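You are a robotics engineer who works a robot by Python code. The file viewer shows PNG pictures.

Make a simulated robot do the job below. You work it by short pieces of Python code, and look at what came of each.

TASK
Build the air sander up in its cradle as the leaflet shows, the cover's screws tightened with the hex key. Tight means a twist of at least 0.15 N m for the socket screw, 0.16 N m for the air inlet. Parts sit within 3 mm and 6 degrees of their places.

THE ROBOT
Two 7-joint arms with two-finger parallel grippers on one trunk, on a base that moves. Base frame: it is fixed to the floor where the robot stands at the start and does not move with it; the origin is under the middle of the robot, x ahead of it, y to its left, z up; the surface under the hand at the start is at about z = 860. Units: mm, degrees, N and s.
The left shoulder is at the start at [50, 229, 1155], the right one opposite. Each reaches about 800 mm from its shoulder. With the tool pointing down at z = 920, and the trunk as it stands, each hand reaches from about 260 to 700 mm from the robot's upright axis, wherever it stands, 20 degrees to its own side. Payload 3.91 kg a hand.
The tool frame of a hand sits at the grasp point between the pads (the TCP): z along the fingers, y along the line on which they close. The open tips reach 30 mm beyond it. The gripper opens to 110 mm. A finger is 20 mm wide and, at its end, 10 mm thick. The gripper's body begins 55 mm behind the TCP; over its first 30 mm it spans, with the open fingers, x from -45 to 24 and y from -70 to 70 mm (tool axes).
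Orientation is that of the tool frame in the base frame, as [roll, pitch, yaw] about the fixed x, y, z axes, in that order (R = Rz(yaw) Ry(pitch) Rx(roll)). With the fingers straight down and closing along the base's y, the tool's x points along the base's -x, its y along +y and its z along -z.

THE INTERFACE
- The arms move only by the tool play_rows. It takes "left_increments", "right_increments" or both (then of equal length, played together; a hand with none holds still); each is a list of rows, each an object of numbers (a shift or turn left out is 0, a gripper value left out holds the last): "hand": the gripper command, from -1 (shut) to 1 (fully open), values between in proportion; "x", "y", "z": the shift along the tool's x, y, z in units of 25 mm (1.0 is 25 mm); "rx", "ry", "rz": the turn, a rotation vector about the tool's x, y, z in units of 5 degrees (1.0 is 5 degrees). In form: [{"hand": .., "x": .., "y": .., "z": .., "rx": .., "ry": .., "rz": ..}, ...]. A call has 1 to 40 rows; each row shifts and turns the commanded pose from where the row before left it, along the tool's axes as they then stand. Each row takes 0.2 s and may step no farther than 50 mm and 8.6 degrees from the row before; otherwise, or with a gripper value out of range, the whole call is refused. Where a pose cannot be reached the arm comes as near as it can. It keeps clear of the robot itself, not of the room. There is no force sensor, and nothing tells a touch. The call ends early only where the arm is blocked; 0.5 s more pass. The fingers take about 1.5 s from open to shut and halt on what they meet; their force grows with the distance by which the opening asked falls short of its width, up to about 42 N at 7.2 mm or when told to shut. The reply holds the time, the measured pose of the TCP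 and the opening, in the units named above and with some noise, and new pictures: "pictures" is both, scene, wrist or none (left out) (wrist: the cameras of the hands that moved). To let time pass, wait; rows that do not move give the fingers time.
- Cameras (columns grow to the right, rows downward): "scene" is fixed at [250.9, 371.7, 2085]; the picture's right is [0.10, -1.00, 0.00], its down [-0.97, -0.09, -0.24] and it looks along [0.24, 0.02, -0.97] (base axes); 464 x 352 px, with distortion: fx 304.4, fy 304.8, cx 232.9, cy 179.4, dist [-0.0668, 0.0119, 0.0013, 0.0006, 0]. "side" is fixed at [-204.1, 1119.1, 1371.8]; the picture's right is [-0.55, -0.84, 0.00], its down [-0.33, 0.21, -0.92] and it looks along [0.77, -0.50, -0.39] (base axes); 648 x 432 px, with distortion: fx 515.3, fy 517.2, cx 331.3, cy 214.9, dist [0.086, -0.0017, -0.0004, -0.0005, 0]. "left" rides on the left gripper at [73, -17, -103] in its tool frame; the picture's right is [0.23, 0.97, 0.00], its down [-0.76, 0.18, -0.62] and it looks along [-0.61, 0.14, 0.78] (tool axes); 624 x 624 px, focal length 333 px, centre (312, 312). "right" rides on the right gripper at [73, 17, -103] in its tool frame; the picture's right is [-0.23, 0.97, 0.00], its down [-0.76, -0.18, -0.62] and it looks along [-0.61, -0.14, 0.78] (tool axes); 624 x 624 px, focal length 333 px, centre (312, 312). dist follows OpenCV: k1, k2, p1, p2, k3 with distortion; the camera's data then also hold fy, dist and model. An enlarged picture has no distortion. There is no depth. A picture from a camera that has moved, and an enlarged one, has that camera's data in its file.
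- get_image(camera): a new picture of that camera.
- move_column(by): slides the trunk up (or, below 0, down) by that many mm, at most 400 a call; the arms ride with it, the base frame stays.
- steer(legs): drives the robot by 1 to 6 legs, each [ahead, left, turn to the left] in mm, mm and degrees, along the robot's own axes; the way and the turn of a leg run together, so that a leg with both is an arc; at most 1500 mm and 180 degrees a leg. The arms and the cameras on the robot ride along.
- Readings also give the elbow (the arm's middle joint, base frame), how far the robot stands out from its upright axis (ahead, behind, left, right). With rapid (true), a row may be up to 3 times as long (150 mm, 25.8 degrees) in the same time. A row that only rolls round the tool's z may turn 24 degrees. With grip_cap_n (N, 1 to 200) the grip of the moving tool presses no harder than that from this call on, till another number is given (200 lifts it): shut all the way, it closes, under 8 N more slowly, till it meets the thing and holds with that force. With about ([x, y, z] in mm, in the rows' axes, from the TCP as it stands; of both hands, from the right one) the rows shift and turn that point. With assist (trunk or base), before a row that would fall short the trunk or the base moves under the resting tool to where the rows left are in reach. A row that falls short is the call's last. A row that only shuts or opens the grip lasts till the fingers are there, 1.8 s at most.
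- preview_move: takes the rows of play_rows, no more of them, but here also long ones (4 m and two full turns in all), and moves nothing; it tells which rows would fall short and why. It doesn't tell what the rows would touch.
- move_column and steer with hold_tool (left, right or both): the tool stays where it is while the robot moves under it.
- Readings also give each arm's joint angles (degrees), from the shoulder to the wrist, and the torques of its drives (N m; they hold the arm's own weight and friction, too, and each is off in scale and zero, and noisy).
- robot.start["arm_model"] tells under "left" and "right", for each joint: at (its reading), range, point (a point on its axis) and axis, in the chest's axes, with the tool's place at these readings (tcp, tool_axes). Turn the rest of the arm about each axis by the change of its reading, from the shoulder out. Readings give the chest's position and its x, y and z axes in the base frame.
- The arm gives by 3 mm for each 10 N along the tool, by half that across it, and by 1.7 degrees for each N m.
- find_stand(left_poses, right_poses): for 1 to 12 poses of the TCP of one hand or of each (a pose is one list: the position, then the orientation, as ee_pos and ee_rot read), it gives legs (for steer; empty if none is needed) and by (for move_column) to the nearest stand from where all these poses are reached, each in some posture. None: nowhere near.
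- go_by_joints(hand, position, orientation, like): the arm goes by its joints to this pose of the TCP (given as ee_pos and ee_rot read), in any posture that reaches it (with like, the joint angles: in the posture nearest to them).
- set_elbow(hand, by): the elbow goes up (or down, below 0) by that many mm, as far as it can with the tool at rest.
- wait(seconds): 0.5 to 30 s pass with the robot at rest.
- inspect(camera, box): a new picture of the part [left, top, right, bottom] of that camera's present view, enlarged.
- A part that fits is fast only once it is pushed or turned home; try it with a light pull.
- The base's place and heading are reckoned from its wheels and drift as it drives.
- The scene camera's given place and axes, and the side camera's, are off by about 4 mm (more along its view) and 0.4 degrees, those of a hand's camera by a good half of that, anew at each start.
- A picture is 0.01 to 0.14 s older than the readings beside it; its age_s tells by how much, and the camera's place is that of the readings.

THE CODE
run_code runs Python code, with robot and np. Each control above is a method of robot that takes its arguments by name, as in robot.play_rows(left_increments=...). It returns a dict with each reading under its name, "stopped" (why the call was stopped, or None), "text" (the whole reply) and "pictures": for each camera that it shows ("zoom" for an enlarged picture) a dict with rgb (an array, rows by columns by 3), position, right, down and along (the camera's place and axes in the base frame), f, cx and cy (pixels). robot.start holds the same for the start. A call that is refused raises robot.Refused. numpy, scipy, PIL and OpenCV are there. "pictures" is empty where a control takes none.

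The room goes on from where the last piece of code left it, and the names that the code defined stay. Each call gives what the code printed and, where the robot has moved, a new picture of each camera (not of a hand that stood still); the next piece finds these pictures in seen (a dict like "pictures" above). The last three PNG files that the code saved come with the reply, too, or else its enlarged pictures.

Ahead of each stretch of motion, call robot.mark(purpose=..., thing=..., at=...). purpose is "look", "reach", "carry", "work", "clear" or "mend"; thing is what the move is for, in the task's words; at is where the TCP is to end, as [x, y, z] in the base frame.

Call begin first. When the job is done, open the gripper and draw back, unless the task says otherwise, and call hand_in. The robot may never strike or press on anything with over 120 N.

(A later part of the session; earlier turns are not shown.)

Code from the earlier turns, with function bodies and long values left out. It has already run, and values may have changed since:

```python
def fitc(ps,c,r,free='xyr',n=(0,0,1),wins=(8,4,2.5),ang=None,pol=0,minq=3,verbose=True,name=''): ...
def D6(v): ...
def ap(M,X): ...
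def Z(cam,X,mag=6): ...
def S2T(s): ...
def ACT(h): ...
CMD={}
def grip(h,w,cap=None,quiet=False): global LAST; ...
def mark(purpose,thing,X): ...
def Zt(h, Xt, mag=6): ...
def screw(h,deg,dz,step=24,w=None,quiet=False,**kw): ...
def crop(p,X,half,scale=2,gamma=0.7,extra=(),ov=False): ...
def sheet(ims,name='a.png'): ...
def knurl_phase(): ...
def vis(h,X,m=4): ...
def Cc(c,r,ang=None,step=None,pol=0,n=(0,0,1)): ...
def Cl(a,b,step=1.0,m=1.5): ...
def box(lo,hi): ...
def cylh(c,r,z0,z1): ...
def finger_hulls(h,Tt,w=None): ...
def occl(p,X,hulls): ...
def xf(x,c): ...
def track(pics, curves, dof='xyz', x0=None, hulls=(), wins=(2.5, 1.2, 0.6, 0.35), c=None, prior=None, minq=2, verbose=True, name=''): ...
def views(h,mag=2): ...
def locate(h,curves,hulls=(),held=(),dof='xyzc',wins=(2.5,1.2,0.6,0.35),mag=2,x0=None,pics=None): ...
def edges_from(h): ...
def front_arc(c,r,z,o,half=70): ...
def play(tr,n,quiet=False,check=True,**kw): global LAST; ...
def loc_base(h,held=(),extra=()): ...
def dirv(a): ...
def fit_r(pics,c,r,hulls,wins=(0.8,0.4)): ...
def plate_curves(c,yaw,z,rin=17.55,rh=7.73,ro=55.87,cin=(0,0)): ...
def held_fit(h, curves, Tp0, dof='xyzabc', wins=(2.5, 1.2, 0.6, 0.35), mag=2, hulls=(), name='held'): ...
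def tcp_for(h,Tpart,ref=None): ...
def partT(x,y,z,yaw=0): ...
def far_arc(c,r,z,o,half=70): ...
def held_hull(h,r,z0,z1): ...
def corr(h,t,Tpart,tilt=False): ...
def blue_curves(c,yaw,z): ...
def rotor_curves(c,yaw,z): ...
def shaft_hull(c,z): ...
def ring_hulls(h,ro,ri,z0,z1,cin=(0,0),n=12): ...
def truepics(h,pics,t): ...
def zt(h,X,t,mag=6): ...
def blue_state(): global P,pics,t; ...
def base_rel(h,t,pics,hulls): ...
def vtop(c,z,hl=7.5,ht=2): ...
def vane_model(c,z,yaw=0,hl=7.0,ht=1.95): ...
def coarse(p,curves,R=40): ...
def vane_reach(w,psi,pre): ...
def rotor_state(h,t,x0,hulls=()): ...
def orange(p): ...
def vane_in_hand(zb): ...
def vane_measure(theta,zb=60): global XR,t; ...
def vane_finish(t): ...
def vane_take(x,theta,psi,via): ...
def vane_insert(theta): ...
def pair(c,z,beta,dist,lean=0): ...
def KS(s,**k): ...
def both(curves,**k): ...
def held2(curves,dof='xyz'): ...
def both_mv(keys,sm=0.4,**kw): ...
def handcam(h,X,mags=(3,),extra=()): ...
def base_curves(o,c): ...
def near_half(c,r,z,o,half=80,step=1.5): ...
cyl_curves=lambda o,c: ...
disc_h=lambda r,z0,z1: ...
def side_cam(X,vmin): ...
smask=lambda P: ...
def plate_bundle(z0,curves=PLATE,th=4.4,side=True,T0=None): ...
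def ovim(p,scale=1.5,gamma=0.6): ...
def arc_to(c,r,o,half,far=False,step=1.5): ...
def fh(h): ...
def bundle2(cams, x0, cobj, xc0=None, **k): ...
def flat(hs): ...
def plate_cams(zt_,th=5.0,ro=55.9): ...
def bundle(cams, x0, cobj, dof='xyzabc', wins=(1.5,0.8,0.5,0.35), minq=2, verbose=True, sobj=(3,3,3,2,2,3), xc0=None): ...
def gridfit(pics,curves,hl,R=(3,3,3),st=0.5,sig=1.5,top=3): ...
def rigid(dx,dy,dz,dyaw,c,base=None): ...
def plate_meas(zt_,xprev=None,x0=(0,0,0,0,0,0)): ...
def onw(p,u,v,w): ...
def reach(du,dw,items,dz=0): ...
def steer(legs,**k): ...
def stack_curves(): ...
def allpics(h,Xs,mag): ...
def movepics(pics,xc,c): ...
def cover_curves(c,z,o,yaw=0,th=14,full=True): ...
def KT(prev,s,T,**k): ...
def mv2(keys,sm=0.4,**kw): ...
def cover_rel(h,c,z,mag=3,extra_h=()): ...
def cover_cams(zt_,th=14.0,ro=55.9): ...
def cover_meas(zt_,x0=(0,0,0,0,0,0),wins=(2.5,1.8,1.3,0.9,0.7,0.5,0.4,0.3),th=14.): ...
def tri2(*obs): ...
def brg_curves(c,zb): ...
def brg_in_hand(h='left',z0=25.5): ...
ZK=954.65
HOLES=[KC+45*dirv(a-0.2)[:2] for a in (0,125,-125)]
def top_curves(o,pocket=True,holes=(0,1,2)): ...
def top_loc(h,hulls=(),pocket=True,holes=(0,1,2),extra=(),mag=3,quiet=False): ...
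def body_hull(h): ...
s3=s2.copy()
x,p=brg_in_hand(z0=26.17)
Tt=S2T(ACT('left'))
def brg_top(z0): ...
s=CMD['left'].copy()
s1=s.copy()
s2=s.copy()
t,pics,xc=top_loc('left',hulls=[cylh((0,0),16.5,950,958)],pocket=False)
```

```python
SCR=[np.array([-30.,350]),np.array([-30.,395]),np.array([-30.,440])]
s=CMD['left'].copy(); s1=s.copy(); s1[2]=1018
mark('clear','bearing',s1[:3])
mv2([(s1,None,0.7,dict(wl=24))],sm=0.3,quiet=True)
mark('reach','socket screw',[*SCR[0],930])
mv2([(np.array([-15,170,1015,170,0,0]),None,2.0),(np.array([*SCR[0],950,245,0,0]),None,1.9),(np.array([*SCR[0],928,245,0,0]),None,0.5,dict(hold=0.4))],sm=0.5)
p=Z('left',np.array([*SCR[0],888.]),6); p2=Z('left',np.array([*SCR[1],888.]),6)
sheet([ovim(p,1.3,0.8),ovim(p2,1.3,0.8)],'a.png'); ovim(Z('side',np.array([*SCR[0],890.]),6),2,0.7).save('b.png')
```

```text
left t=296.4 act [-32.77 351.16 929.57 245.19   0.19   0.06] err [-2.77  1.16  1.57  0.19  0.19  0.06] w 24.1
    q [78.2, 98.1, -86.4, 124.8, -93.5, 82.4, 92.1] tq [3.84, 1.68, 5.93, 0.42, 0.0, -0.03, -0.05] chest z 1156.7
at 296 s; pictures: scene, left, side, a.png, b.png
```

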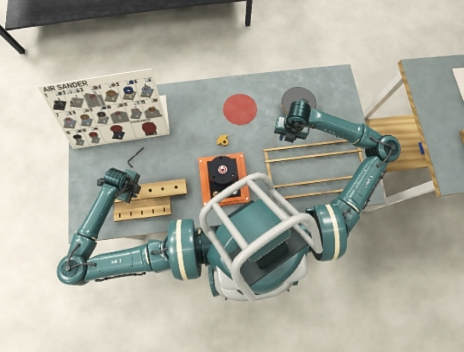

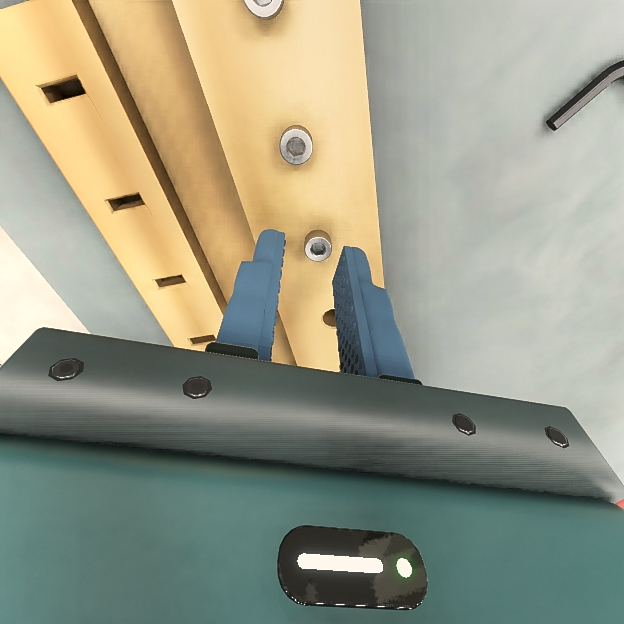

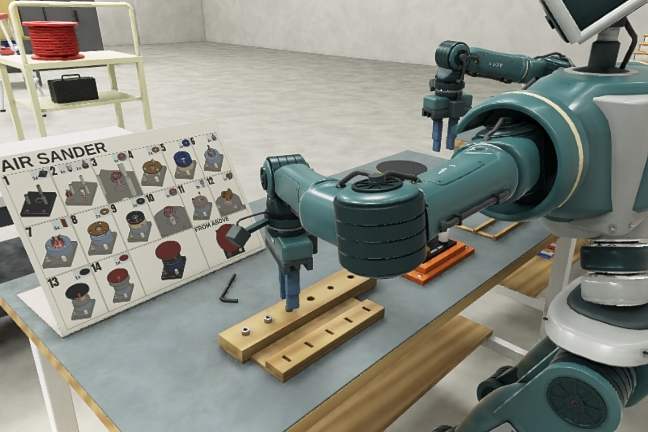

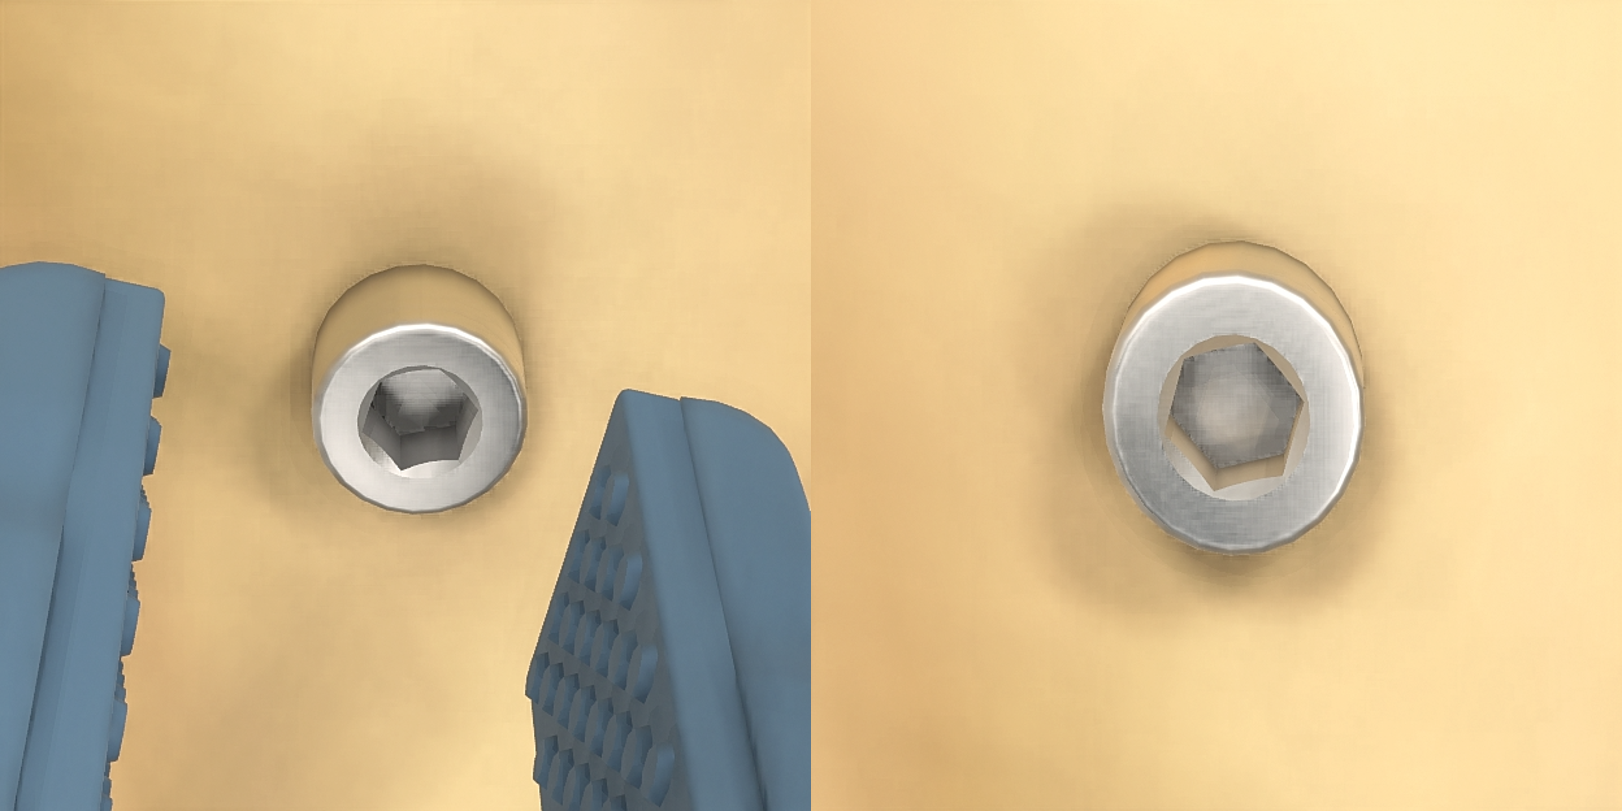

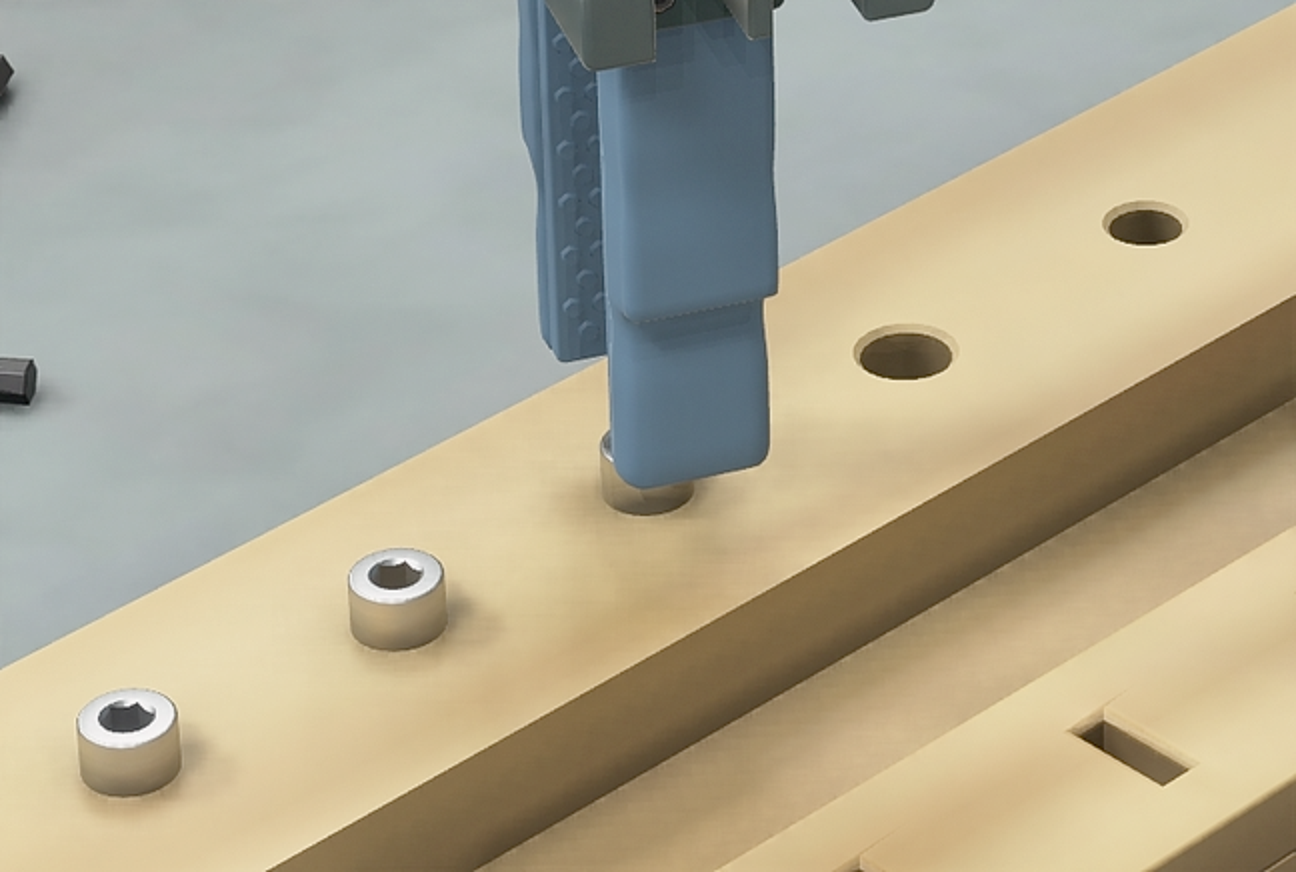

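```python
def head_fit(p,c0,z,verbose=True,R=5):
    cs=[Cc((*c0,z),3.7,step=6),Cc((*c0,z-0.3),6.4,step=6)]
    g=gridfit([p],cs,[],R=(R,R,0),st=0.25,top=1)
    c=np.array(c0)+g[:2]
    r1=fitc([p],np.array([*c,z]),3.7,free='xyr',wins=(5,3,2),verbose=verbose)
    return r1
print(head_fit(p,SCR[0],889.0)); print(head_fit(p2,SCR[1],889.0))
p3=Z('left',np.array([*SCR[2],888.]),6); print(head_fit(p3,SCR[2],889.0))
ps=Z('side',np.array([*SCR[1],890.]),6)
for c in SCR[1:]: print(head_fit(ps,c,889.0))
sheet([ovim(p,1,0.8),ovim(p2,1,0.8),ovim(p3,1,0.8)],'a.png')
```

```text
84.606],
       [274.67 , 287.165],
       [273.537, 290.261],
       [272.025, 293.172],
       [270.318, 296.053],
       [269.877, 299.398],
       [268.954, 302.572],
       [267.965, 305.753],
       [267.974, 309.125],
       [266.839, 312.337],
       [266.775, 315.687],
       [266.166, 319.027],
       [266.003, 322.406],
       [266.393, 325.764],
       [267.98 , 328.944],
       [268.384, 332.236],
       [267.964, 335.741],
       [269.935, 338.667],
       [269.919, 342.158],
       [271.743, 348.646],
       [274.992, 350.746],
       [275.815, 354.014],
       [277.333, 356.925],
       [279.377, 359.477],
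       [281.233, 362.138],
       [283.05 , 364.837],
       [285.47 , 366.987],
       [287.911, 369.053],
       [290.231, 371.212],
       [292.523, 373.405],
       [294.93 , 375.466],
       [297.728, 376.921],
       [300.545, 378.257],
       [303.239, 379.781],
       [306.069, 380.994],
       [308.766, 382.572],
       [311.824, 383.072],
       [314.739, 383.975],
       [317.765, 384.313],
       [320.729, 384.941],
       [323.74 , 385.168],
       [326.751, 385.069],
       [329.747, 384.99 ],
       [332.744, 384.868],
       [335.756, 384.696],
       [338.789, 384.442],
       [344.373, 382.056],
       [347.154, 380.932],
       [350.049, 380.02 ],
       [352.904, 378.918],
       [355.408, 377.154],
       [362.79 , 371.658],
       [364.898, 369.386],
       [367.208, 367.297],
       [369.063, 364.774],
       [371.734, 362.854],
       [372.929, 359.815],
       [375.033, 357.372],
       [376.019, 354.262],
       [377.874, 351.595],
       [378.86 , 348.502],
       [379.94 , 345.448],
       [381.129, 342.407],
       [381.923, 339.229],
       [382.184, 335.933],
       [383.26 , 332.769],
       [383.887, 329.493],
       [384.054, 326.156],
       [384.003, 322.809],
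       [383.79 , 319.465],
       [383.122, 316.166],
       [382.977, 312.811]])])
grid [([1.0, 0.0, 0.0], 63)]
 c [-28.55 441.49 889.  ] dia 10.05 n 13 med 0.14 in 0.85
(array([-28.555, 441.493, 889.   ]), np.float64(5.022951401375422), [array([[296.799,   8.378],
       [300.306,  12.608],
       [304.928,  14.916],
       [309.62 ,  16.831],
       [319.089,  19.527],
       [323.685,  20.921],
       [342.404,  23.368],
       [346.983,  22.186],
       [351.471,  20.942],
       [355.935,  19.713],
       [360.305,  18.135],
       [364.796,  16.724],
       [369.302,  15.082]])])
grid [([0.0, 0.0, 0.0], 274)]
 c [-29.59 394.83 889.  ] dia 7.35 n 94 med 0.06 in 0.98
(array([-29.589, 394.831, 889.   ]), np.float64(3.6739028206575886), [array([[314.336, 215.714],
       [313.78 , 215.977],
       [313.182, 216.153],
       [312.693, 216.485],
       [312.227, 216.824],
       [311.771, 217.152],
       [311.314, 217.463],
       [311.015, 217.915],
       [310.632, 218.263],
       [310.31 , 218.648],
       [310.06 , 219.066],
       [309.868, 219.498],
       [309.702, 219.921],
       [309.46 , 220.303],
       [309.319, 220.718],
       [309.333, 221.156],
       [309.3  , 221.568],
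       [309.332, 221.976],
       [309.369, 222.376],
       [309.442, 222.77 ],
       [309.562, 223.153],
       [309.657, 223.552],
       [309.901, 223.894],
       [310.059, 224.289],
       [310.252, 224.685],
       [310.637, 224.949],
       [310.995, 225.235],
       [311.247, 225.652],
       [311.672, 225.904],
       [312.073, 226.205],
       [312.463, 226.559],
       [312.942, 226.809],
       [313.46 , 227.013],
       [313.995, 227.208],
       [314.506, 227.506],
       [315.061, 227.743],
       [315.639, 227.97 ],
       [316.26 , 228.099],
       [316.885, 228.265],
       [317.541, 228.341],
       [318.202, 228.437],
       [318.864, 228.619],
       [319.549, 228.702],
       [320.244, 228.781],
       [320.948, 228.842],
       [321.66 , 228.874],
       [322.375, 228.841],
       [323.09 , 228.772],
       [323.803, 228.686],
       [324.515, 228.598],
       [325.228, 228.53 ],
       [325.932, 228.414],
       [326.631, 228.291],
       [327.307, 228.093],
       [327.984, 227.931],
       [328.649, 227.75 ],
       [329.329, 227.63 ],
       [329.917, 227.29 ],
       [330.542, 227.079],
       [331.166, 226.884],
       [331.736, 226.6  ],
       [332.227, 226.207],
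       [332.782, 225.954],
       [333.256, 225.602],
       [333.714, 225.256],
       [334.133, 224.887],
       [334.557, 224.549],
       [334.878, 224.129],
       [335.211, 223.748],
       [335.498, 223.351],
       [335.787, 222.973],
       [336.014, 222.57 ],
       [336.166, 222.148],
       [336.369, 221.76 ],
       [336.639, 221.387],
       [336.717, 220.963],
       [336.813, 220.544],
       [336.861, 220.117],
       [336.879, 219.684],
       [336.845, 219.249],
       [334.347, 215.12 ],
       [328.749, 215.032],
       [328.15 , 214.891],
       [321.375, 213.2  ],
       [320.679, 213.41 ],
       [320.009, 213.712],
       [319.325, 213.882],
       [318.63 , 213.981],
       [317.928, 214.052],
       [317.252, 214.203],
       [316.639, 214.514],
       [316.079, 214.916],
       [315.482, 215.177],
       [314.886, 215.413]])])
grid [([0.25, 0.25, 0.0], 279)]
 c [-29.62 439.84 889.  ] dia 7.36 n 100 med 0.06 in 1.00
(array([-29.621, 439.842, 889.   ]), np.float64(3.6821837284085435), [array([[179.799, 286.626],
       [179.196, 286.899],
       [178.574, 287.126],
       [178.046, 287.481],
       [177.567, 287.877],
       [177.044, 288.192],
       [176.684, 288.672],
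       [176.197, 288.989],
       [175.845, 289.421],
       [175.494, 289.83 ],
       [175.105, 290.197],
       [174.901, 290.673],
       [174.655, 291.101],
       [174.333, 291.489],
       [174.236, 291.959],
       [174.095, 292.401],
       [174.077, 292.858],
       [174.066, 293.3  ],
       [174.069, 293.734],
       [174.088, 294.166],
       [174.111, 294.604],
       [174.243, 295.023],
       [174.36 , 295.453],
       [174.634, 295.819],
       [174.934, 296.164],
       [175.136, 296.585],
       [175.482, 296.913],
       [175.898, 297.18 ],
       [176.17 , 297.618],
       [176.594, 297.914],
       [177.019, 298.234],
       [177.418, 298.637],
       [177.923, 298.906],
       [178.462, 299.145],
       [178.994, 299.44 ],
       [179.559, 299.711],
       [180.18 , 299.875],
       [180.819, 300.02 ],
       [181.472, 300.16 ],
       [182.129, 300.347],
       [182.797, 300.579],
       [183.509, 300.603],
       [184.229, 300.618],
       [184.955, 300.637],
       [185.688, 300.648],
       [186.427, 300.65 ],
       [187.172, 300.644],
       [187.922, 300.629],
       [188.675, 300.595],
       [189.438, 300.601],
       [190.163, 300.341],
       [190.893, 300.156],
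       [191.626, 300.011],
       [192.367, 299.907],
       [193.092, 299.751],
       [193.788, 299.517],
       [194.439, 299.186],
       [195.136, 299.009],
       [195.825, 298.824],
       [196.474, 298.566],
       [197.07 , 298.228],
       [197.685, 297.951],
       [198.213, 297.556],
       [198.719, 297.161],
       [199.204, 296.77 ],
       [199.657, 296.369],
       [200.063, 295.945],
       [200.467, 295.547],
       [200.843, 295.144],
       [201.177, 294.728],
       [201.446, 294.287],
       [201.737, 293.88 ],
       [201.969, 293.454],
       [202.144, 293.017],
       [202.39 , 292.614],
       [202.607, 292.197],
       [202.621, 291.741],
       [202.72 , 291.303],
       [202.747, 290.859],
       [202.788, 290.406],
       [202.745, 289.954],
       [202.677, 289.496],
       [202.676, 288.988],
       [202.379, 288.596],
       [202.165, 288.155],
       [201.934, 287.704],
       [201.739, 287.188],
       [201.243, 286.926],
       [200.75 , 286.675],
       [187.267, 284.031],
       [186.519, 284.122],
       [185.799, 284.357],
       [185.071, 284.52 ],
       [184.341, 284.659],
       [183.628, 284.85 ],
       [182.921, 285.039],
       [182.244, 285.295],
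       [181.605, 285.622],
       [181.002, 285.994],
       [180.355, 286.232]])])
at 296 s; pictures: a.png
```

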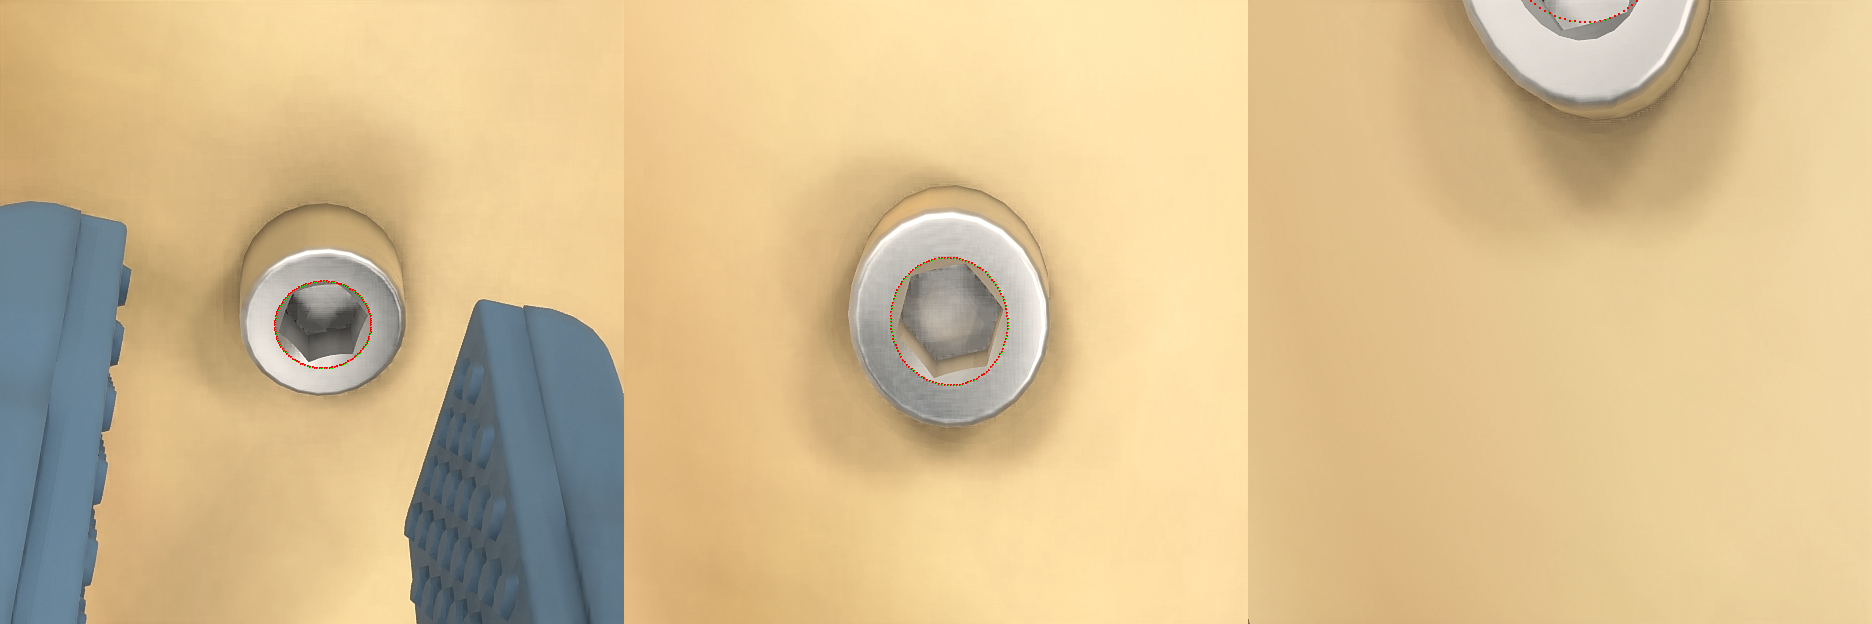

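```python
h1=head_fit(p,SCR[0],889.0); h2=head_fit(p2,SCR[1],889.0)
c1,c2=h1[0],h2[0]; sp=np.linalg.norm(c1-c2); o=p['position']
zz=o[2]+(889-o[2])*45/sp; c1t=o+(c1-o)*45/sp
print(sp,zz,c1t,ACT('left'),CMD['left'])
fitc([p],np.array([*c1[:2],888.6]),6.4,free='xyr',wins=(5,3,2));
```

```text
grid [([0.75, -0.75, 0.0], 242)]
 c [-29.29 349.19 889.  ] dia 7.58 n 116 med 0.10 in 0.99
grid [([0.75, -0.5, 0.0], 221)]
 c [-29.23 394.41 889.  ] dia 7.59 n 116 med 0.16 in 0.98
45.215308644926516 889.6735170410966 [-29.233 349.542 889.674] [-32.771 351.161 929.575 245.194   0.191   0.058] [-30. 350. 928. 245.   0.   0.]
 c [-29.22 349.22 888.6 ] dia 12.53 n 84 med 0.24 in 0.89
at 296 s; pictures: none, as the robot has not moved
```

```python
s=CMD['left'].copy(); s1=s.copy(); s1[:3]+=[3.2,-1.45,-8]; s2=s1.copy(); s2[2]-=7.7
mark('reach','socket screw',s2[:3])
mv2([(s1,None,0.4),(s2,None,0.4,dict(hold=0.2,wl=21))],sm=0.3)
def head_in_hand(h='left',z0=24.0,dof='xyz'):
    p=Zt(h,np.array([0,0,z0+2]),6)
    hl=list(finger_hulls(h,np.eye(4)))
    cs=[Cc((0,0,z0),3.77,step=5),Cc((0,0,z0+0.4),6.3,step=5)]
    g=gridfit([p],cs[:1],[],R=(3,3,0),st=0.25,top=1)
    r=fitc([p],np.array([g[0],g[1],z0]),3.77,free='xyr',wins=(5,3,2))
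    return r[0],r[1],p
c,r_,p=head_in_hand()
sheet([ovim(p,1.3,0.8)],'a.png')
```

```text
left t=297.8 act [-27.47 348.57 915.16 245.28   0.12   0.04] err [-0.67  0.02  2.86  0.28  0.12  0.04] w 20.9
    q [76.6, 96.8, -87.8, 123.9, -95.1, 79.9, 92.7] tq [3.94, 2.25, 5.63, 0.61, 0.01, -0.05, -0.06] chest z 1156.7
grid [([0.5, -0.5, 0.0], 159)]
 c [ 0.42 -0.35 24.  ] dia 7.50 n 115 med 0.14 in 1.00
at 298 s; pictures: scene, left, side, a.png
```

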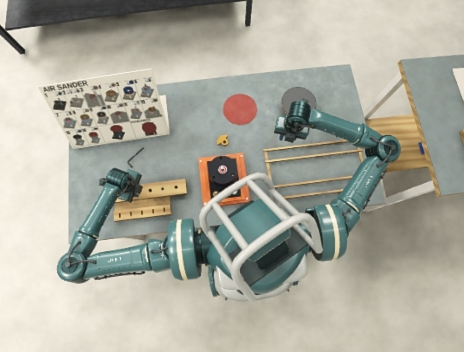

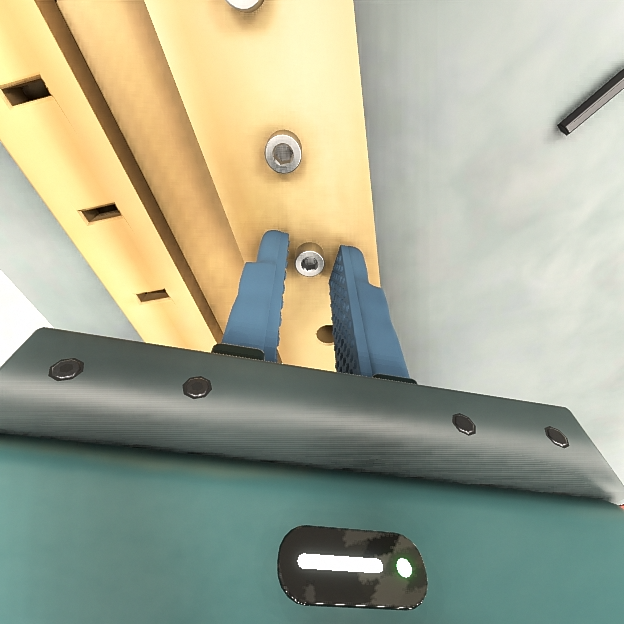

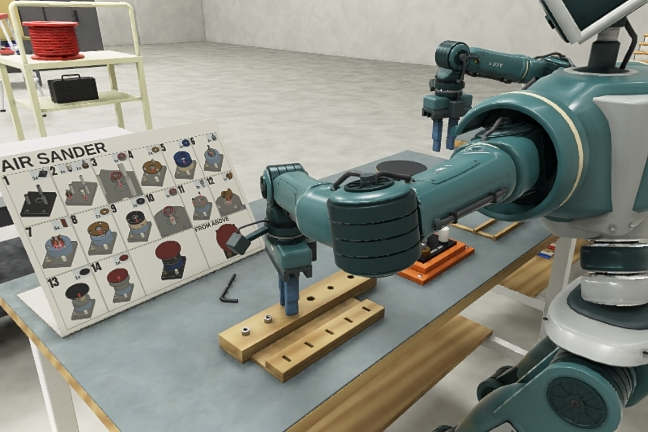

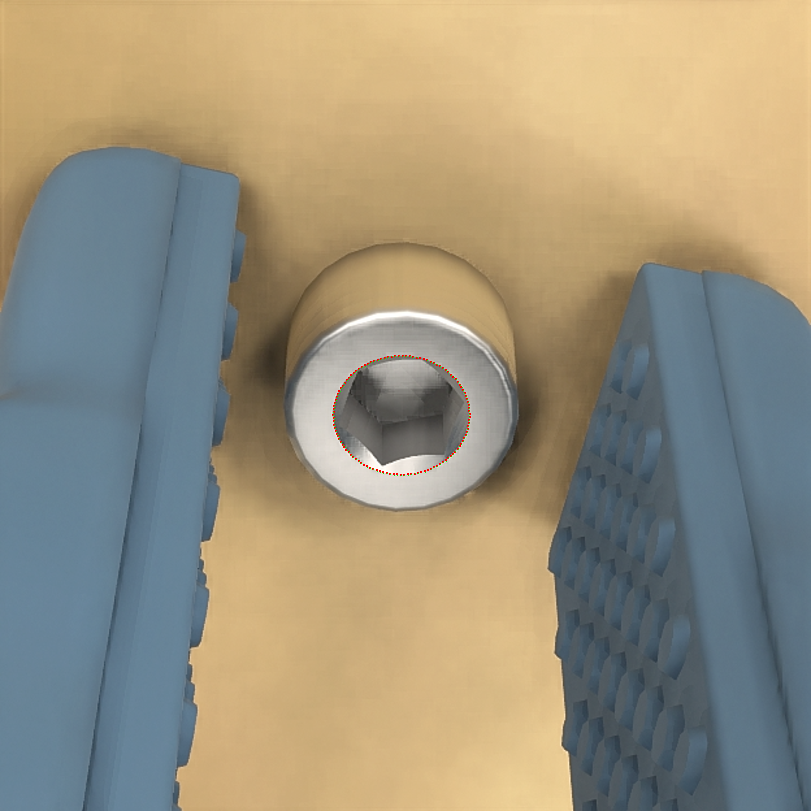

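```python
grip('left',0,cap=8)
s=CMD['left'].copy(); s1=s.copy(); s1[2]+=28
H_=HOLES[1]
mark('carry','socket screw',[*H_,1014])
mv2([(s1,None,0.6),(np.array([-28,300,990,246,0,0]),None,0.5),(np.array([-26,110,1024,248,0,0]),None,1.0),(np.array([*H_,1020,248,0,0]),None,0.7),(np.array([*H_,1013,248,0,0]),None,0.4,dict(hold=0.5))],sm=0.4)
c,r_,p=head_in_hand(z0=24.8)
Tt=S2T(ACT('left'))
t,pics,xc=top_loc('left',hulls=[ap(Tt,cylh((0,0),7,24,34)),ap(Tt,cylh((0,0),4.5,24,54)),cylh((0,0),16,950,957)])
sheet([ovim(q,0.75,0.5) for q in pics],'a.png'); ps=Z('side',np.array([0,0,965.]),6); ovim(ps,2,0.6).save('b.png'); ovim(Zt('left',np.array([0,0,40.]),6),1.3,0.7).save('c.png')
```

```text
left t=299.0 act [-27.52 348.38 915.06 245.27   0.12   0.04] err [-0.72 -0.17  2.76  0.27  0.12  0.04] w 12.5
    q [76.6, 96.8, -87.8, 123.9, -95.2, 79.9, 92.7] tq [4.34, 2.29, 5.77, -0.06, 0.04, 0.02, -0.1] chest z 1156.7
left t=303.0 act [ -27.3    39.63 1014.3   248.      0.16    0.33] err [-1.61  2.48  1.3   0.    0.16  0.33] w 12.5
    q [88.3, 38.7, -78.6, 132.1, -84.4, 98.6, 161.5] tq [9.97, -0.46, 5.61, -0.9, 0.02, -0.01, -0.14] chest z 1163.8
grid [([0.25, -0.25, 0.0], 157)]
 c [ 0.21 -0.12 24.8 ] dia 7.59 n 116 med 0.29 in 0.97
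grid [([0.5, 0.0, -1.5], 1522)]
cam 0 [ 0.54  0.06 -0.93  0.12 -0.01 -0.23] S0:257(-0.01/0.05) S1:84(-0.03/0.07) S2:82(0.04/0.05) S3:156(-0.01/0.02) S4:66(0.07/0.07) S5:56(0.04/0.04)
left true [ -27.98   39.59 1015.15  248.23    0.04    0.36] true-cmd [-2.29  2.43  2.15  0.23  0.04  0.36]
at 303 s; pictures: scene, left, side, a.png, b.png, c.png
```

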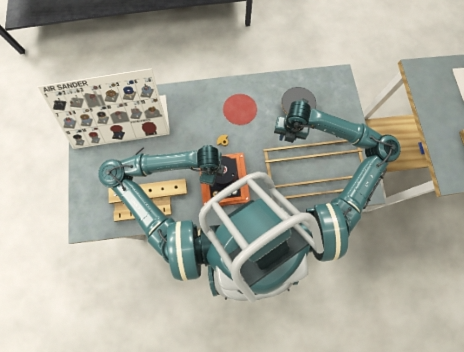

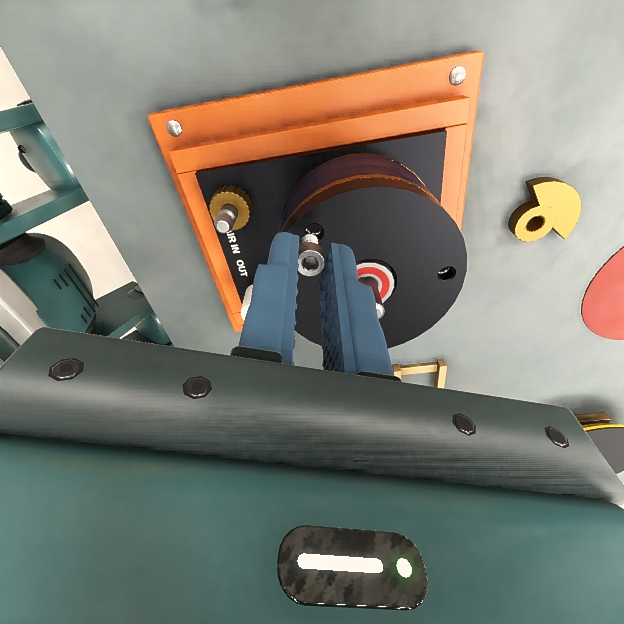

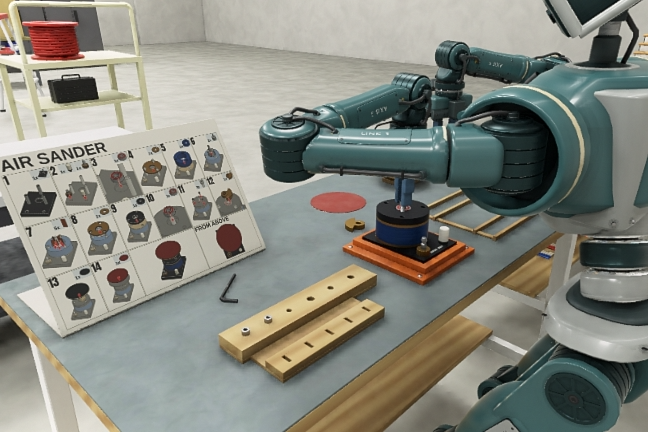

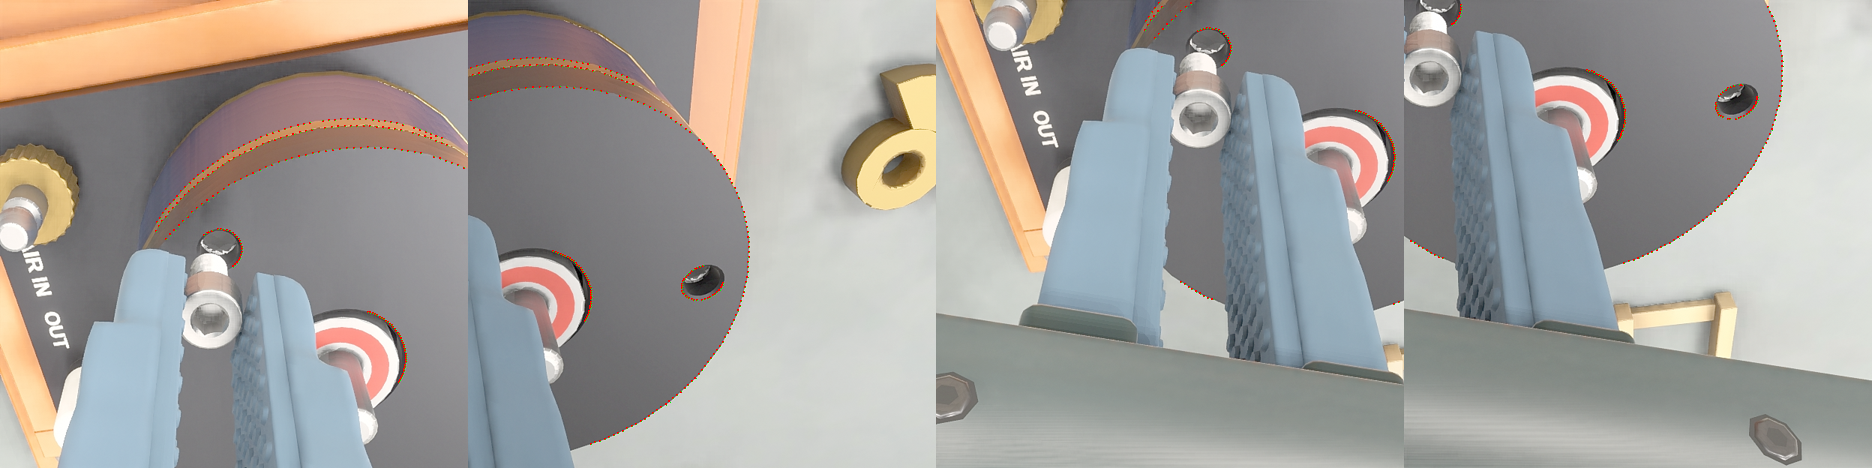

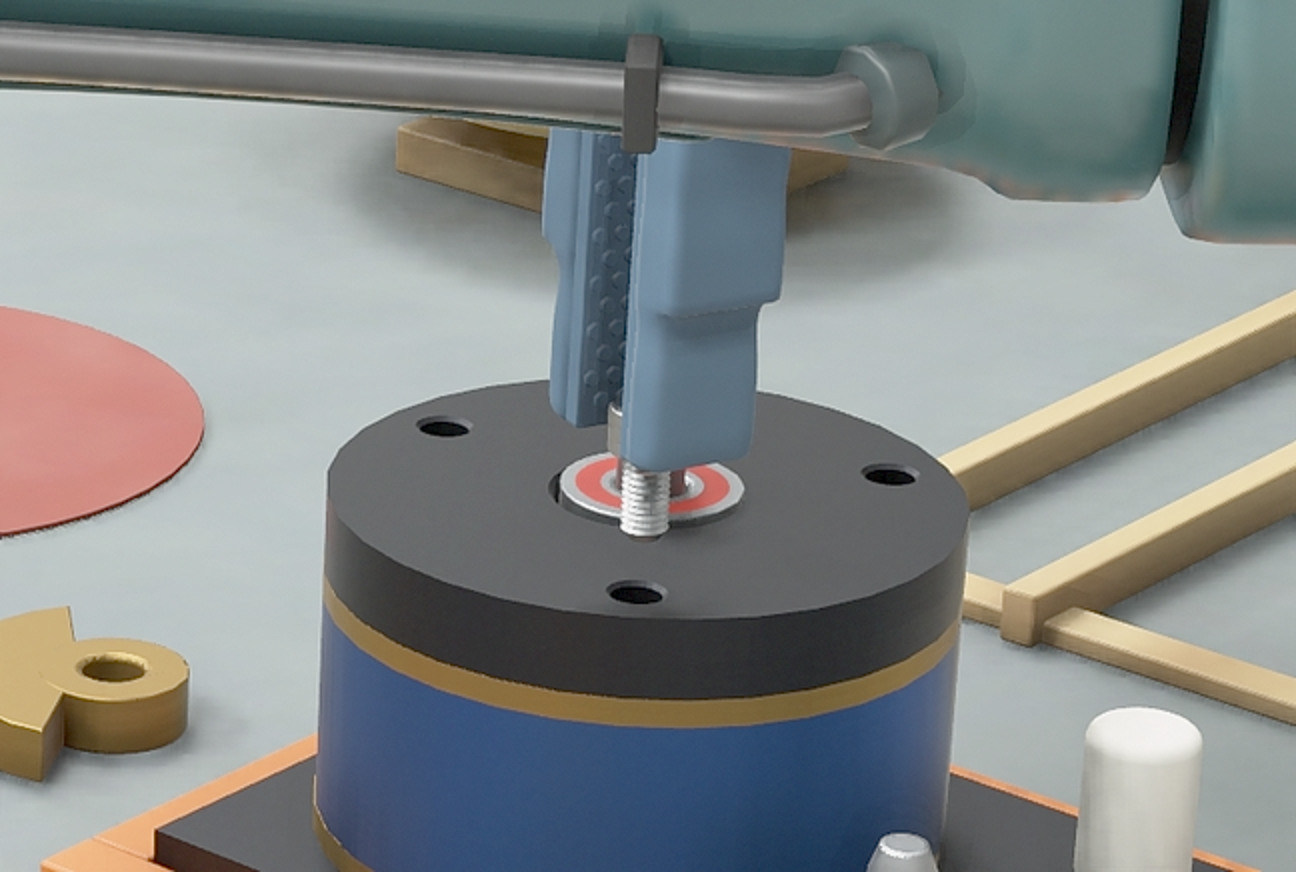

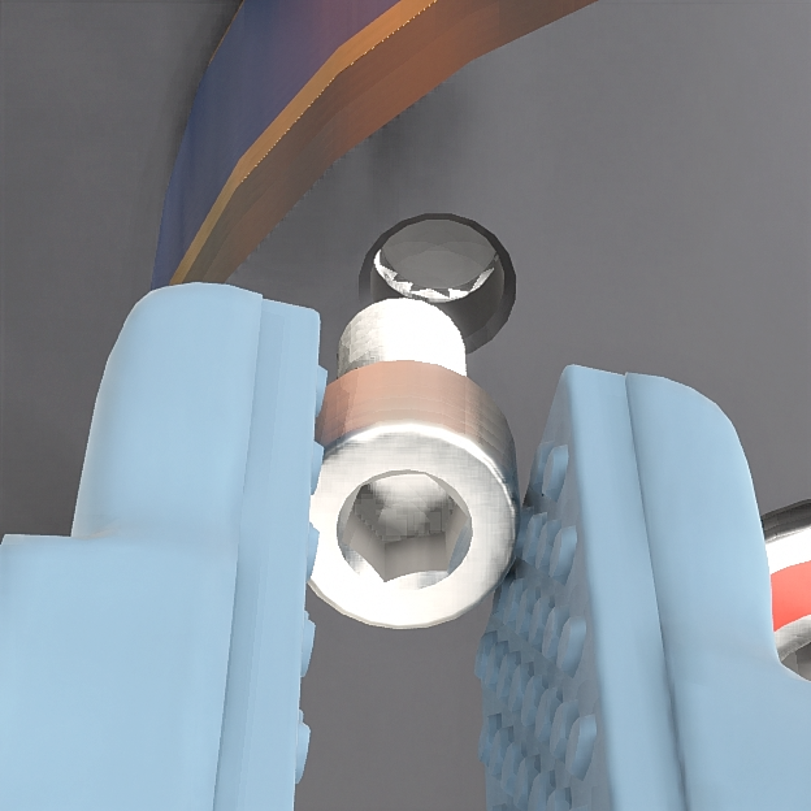

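```python
X=ap(S2T(t),np.array([[c[0],c[1],48.8]]))[0]; print('tip',X)
d=np.r_[H_-X[:2],0]
s=CMD['left'].copy(); s1=s.copy(); s1[:3]+=d*0.9+[0,0,-8]; s2=s1.copy(); s2[2]-=1.5
mv2([(s1,None,0.6),(s2,None,0.2,dict(hold=0.3))],sm=0.3)
def screw_state(z0=24.8,L=24.0):
    c,r_,p=head_in_hand(z0=z0)
    Tt=S2T(ACT('left'))
    t,pics,xc=top_loc('left',hulls=[ap(Tt,cylh((0,0),7,z0-1,z0+9)),ap(Tt,cylh((0,0),4.5,z0,z0+L)),cylh((0,0),16,950,957)]+[cylh(hh,7,ZK,ZK+12) for hh in FILLED])
    X=ap(S2T(t),np.array([[c[0],c[1],z0],[c[0],c[1],z0+L]])); print('head',X[0].round(2),'tip',X[1].round(2),'tip-hole',(X[1,:2]-H_).round(2))
    return t,X,p
FILLED=[]
t,X,p=screw_state()
sheet([ovim(p,1.3,0.7),ovim(Z('side',np.array([0,0,965.]),6),1.7,0.6)],'a.png')
```

```text
tip [-27.714  39.746 966.353]
left t=304.3 act [ -25.73   37.5  1004.44  247.99    0.22    0.38] err [-1.88  2.69  0.94 -0.01  0.22  0.38] w 12.5
    q [87.2, 38.3, -79.7, 131.9, -86.3, 97.9, 161.6] tq [9.82, 0.59, 5.34, -0.24, -0.01, -0.07, -0.1] chest z 1163.8
grid [([0.25, -0.25, 0.0], 156)]
 c [ 0.21 -0.12 24.8 ] dia 7.59 n 115 med 0.29 in 0.97
grid [([1.5, 0.5, -1.5], 1359)]
cam 0 [ 1.16  0.65 -0.93  0.16 -0.02 -0.22] S0:238(-0.01/0.05) S1:82(-0.01/0.08) S2:75(0.04/0.06) S3:187(-0.01/0.01) S4:67(0.08/0.09) S5:32(0.02/0.03)
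left true [ -27.02   36.89 1005.28  248.21    0.06    0.42] true-cmd [-3.17  2.07  1.78  0.21  0.06  0.42]
head [-26.88  37.09 980.48] tip [-26.71  37.04 956.48] tip-hole [-1.02 -0.11]
at 304 s; pictures: scene, left, side, a.png
```

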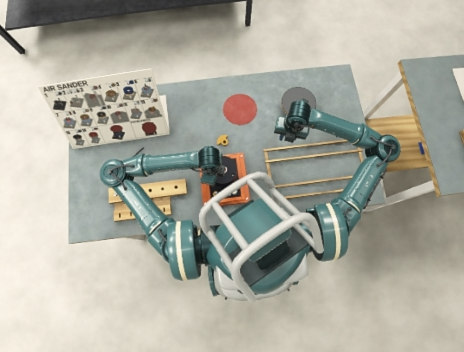

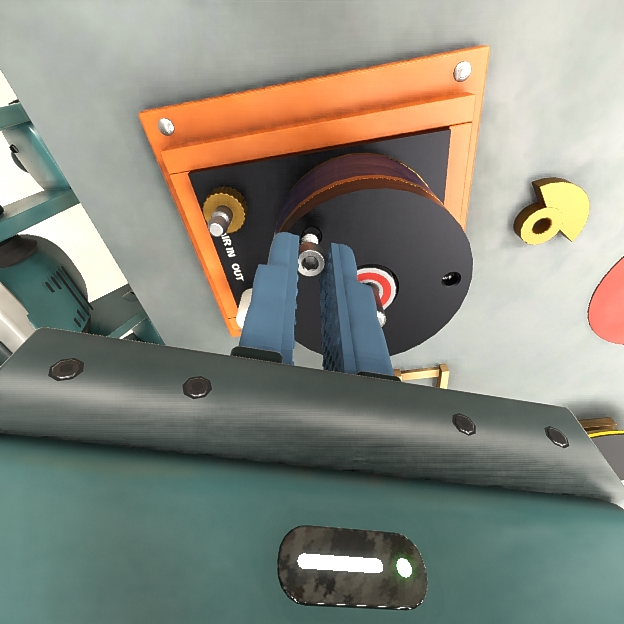

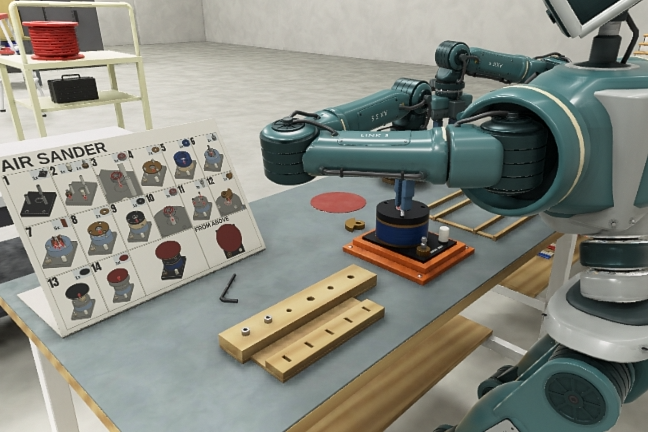

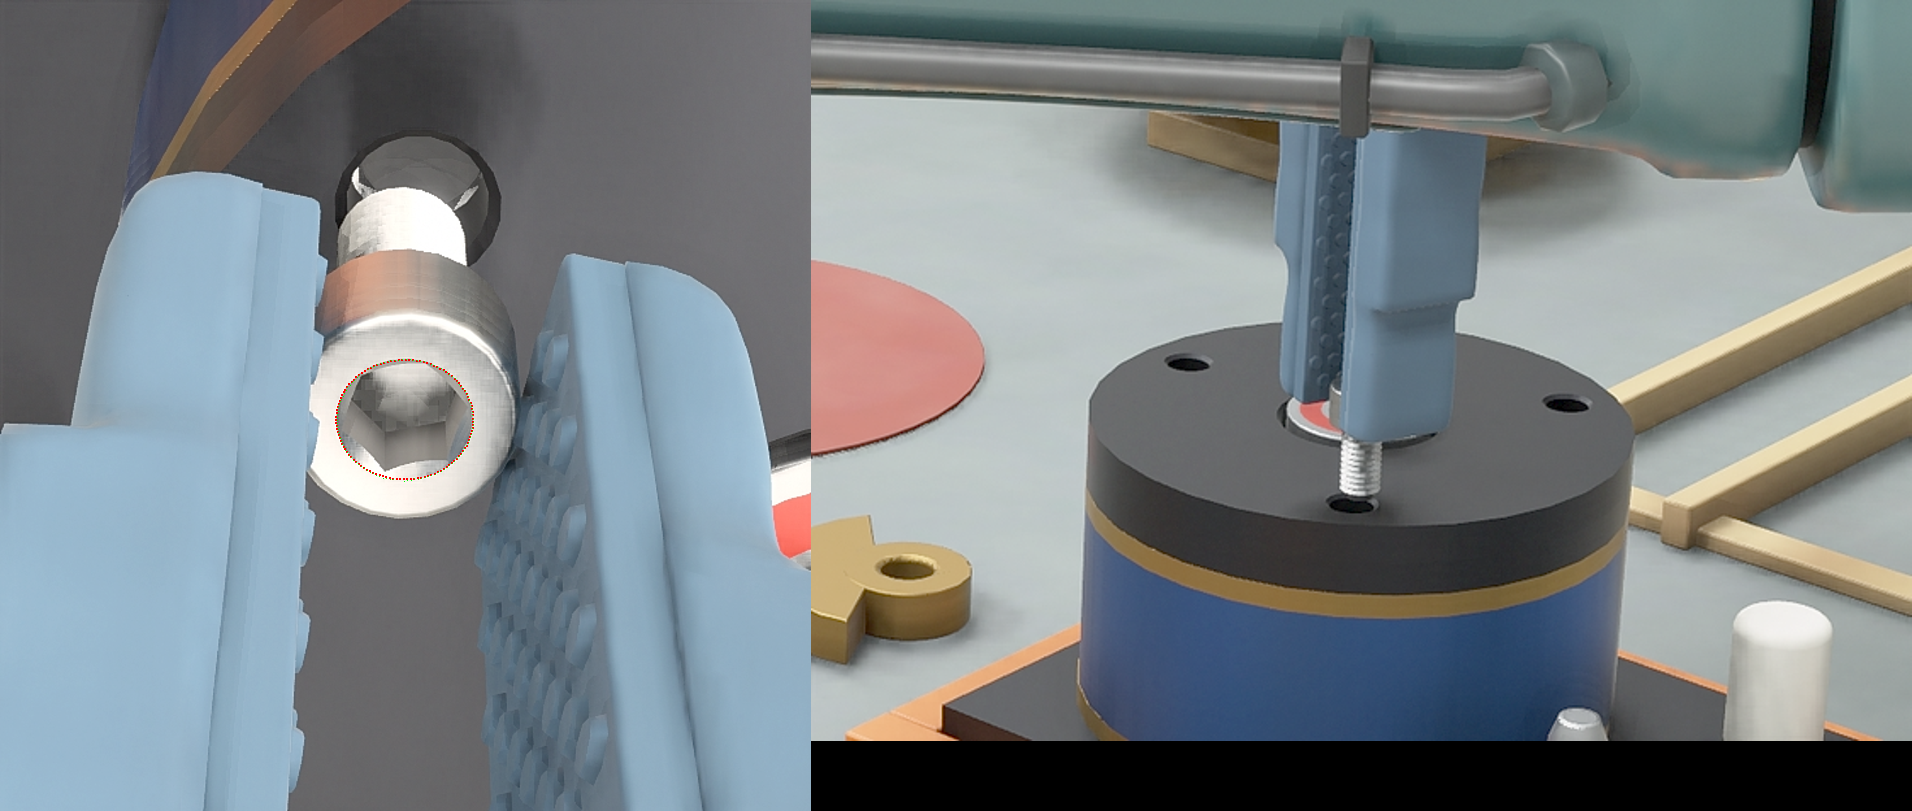

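```python
s=CMD['left'].copy(); s1=s.copy(); s1[:3]+=[1.2,0.2,-0.7]; s2=s1.copy(); s2[2]-=12
mv2([(s1,None,0.4,dict(hold=0.2)),(s2,None,1.2,dict(hold=0.3))],sm=0.3)
t,X,p=screw_state()
sheet([ovim(p,1.3,0.7),ovim(Z('side',np.array([0,0,965.]),6),1.7,0.6)],'a.png')
```

```text
left t=306.6 act [-25.02  36.35 992.97 247.92   0.17   0.31] err [-2.37  1.33  2.17 -0.08  0.17  0.31] w 12.6
    q [85.7, 38.4, -81.0, 131.9, -88.6, 97.0, 161.1] tq [10.38, -0.42, 5.77, -0.18, -0.2, 0.17, 0.0] chest z 1163.7
grid [([0.5, -0.25, 0.0], 156)]
 c [ 0.41 -0.16 24.8 ] dia 7.51 n 105 med 0.12 in 0.99
grid [([0.5, -0.5, -0.5], 1205)]
cam 0 [ 0.46 -0.31  0.24  0.14 -0.02 -0.28] S0:204(-0.01/0.05) S1:68(-0.04/0.08) S2:70(0.04/0.06) S3:117(-0.01/0.02) S4:74(0.06/0.08)
left true [-25.64  36.63 992.65 248.2    0.03   0.34] true-cmd [-2.99  1.61  1.85  0.2   0.03  0.34]
head [-25.5   37.02 967.85] tip [-25.36  36.98 943.85] tip-hole [ 0.32 -0.17]
at 307 s; pictures: scene, left, side, a.png
```

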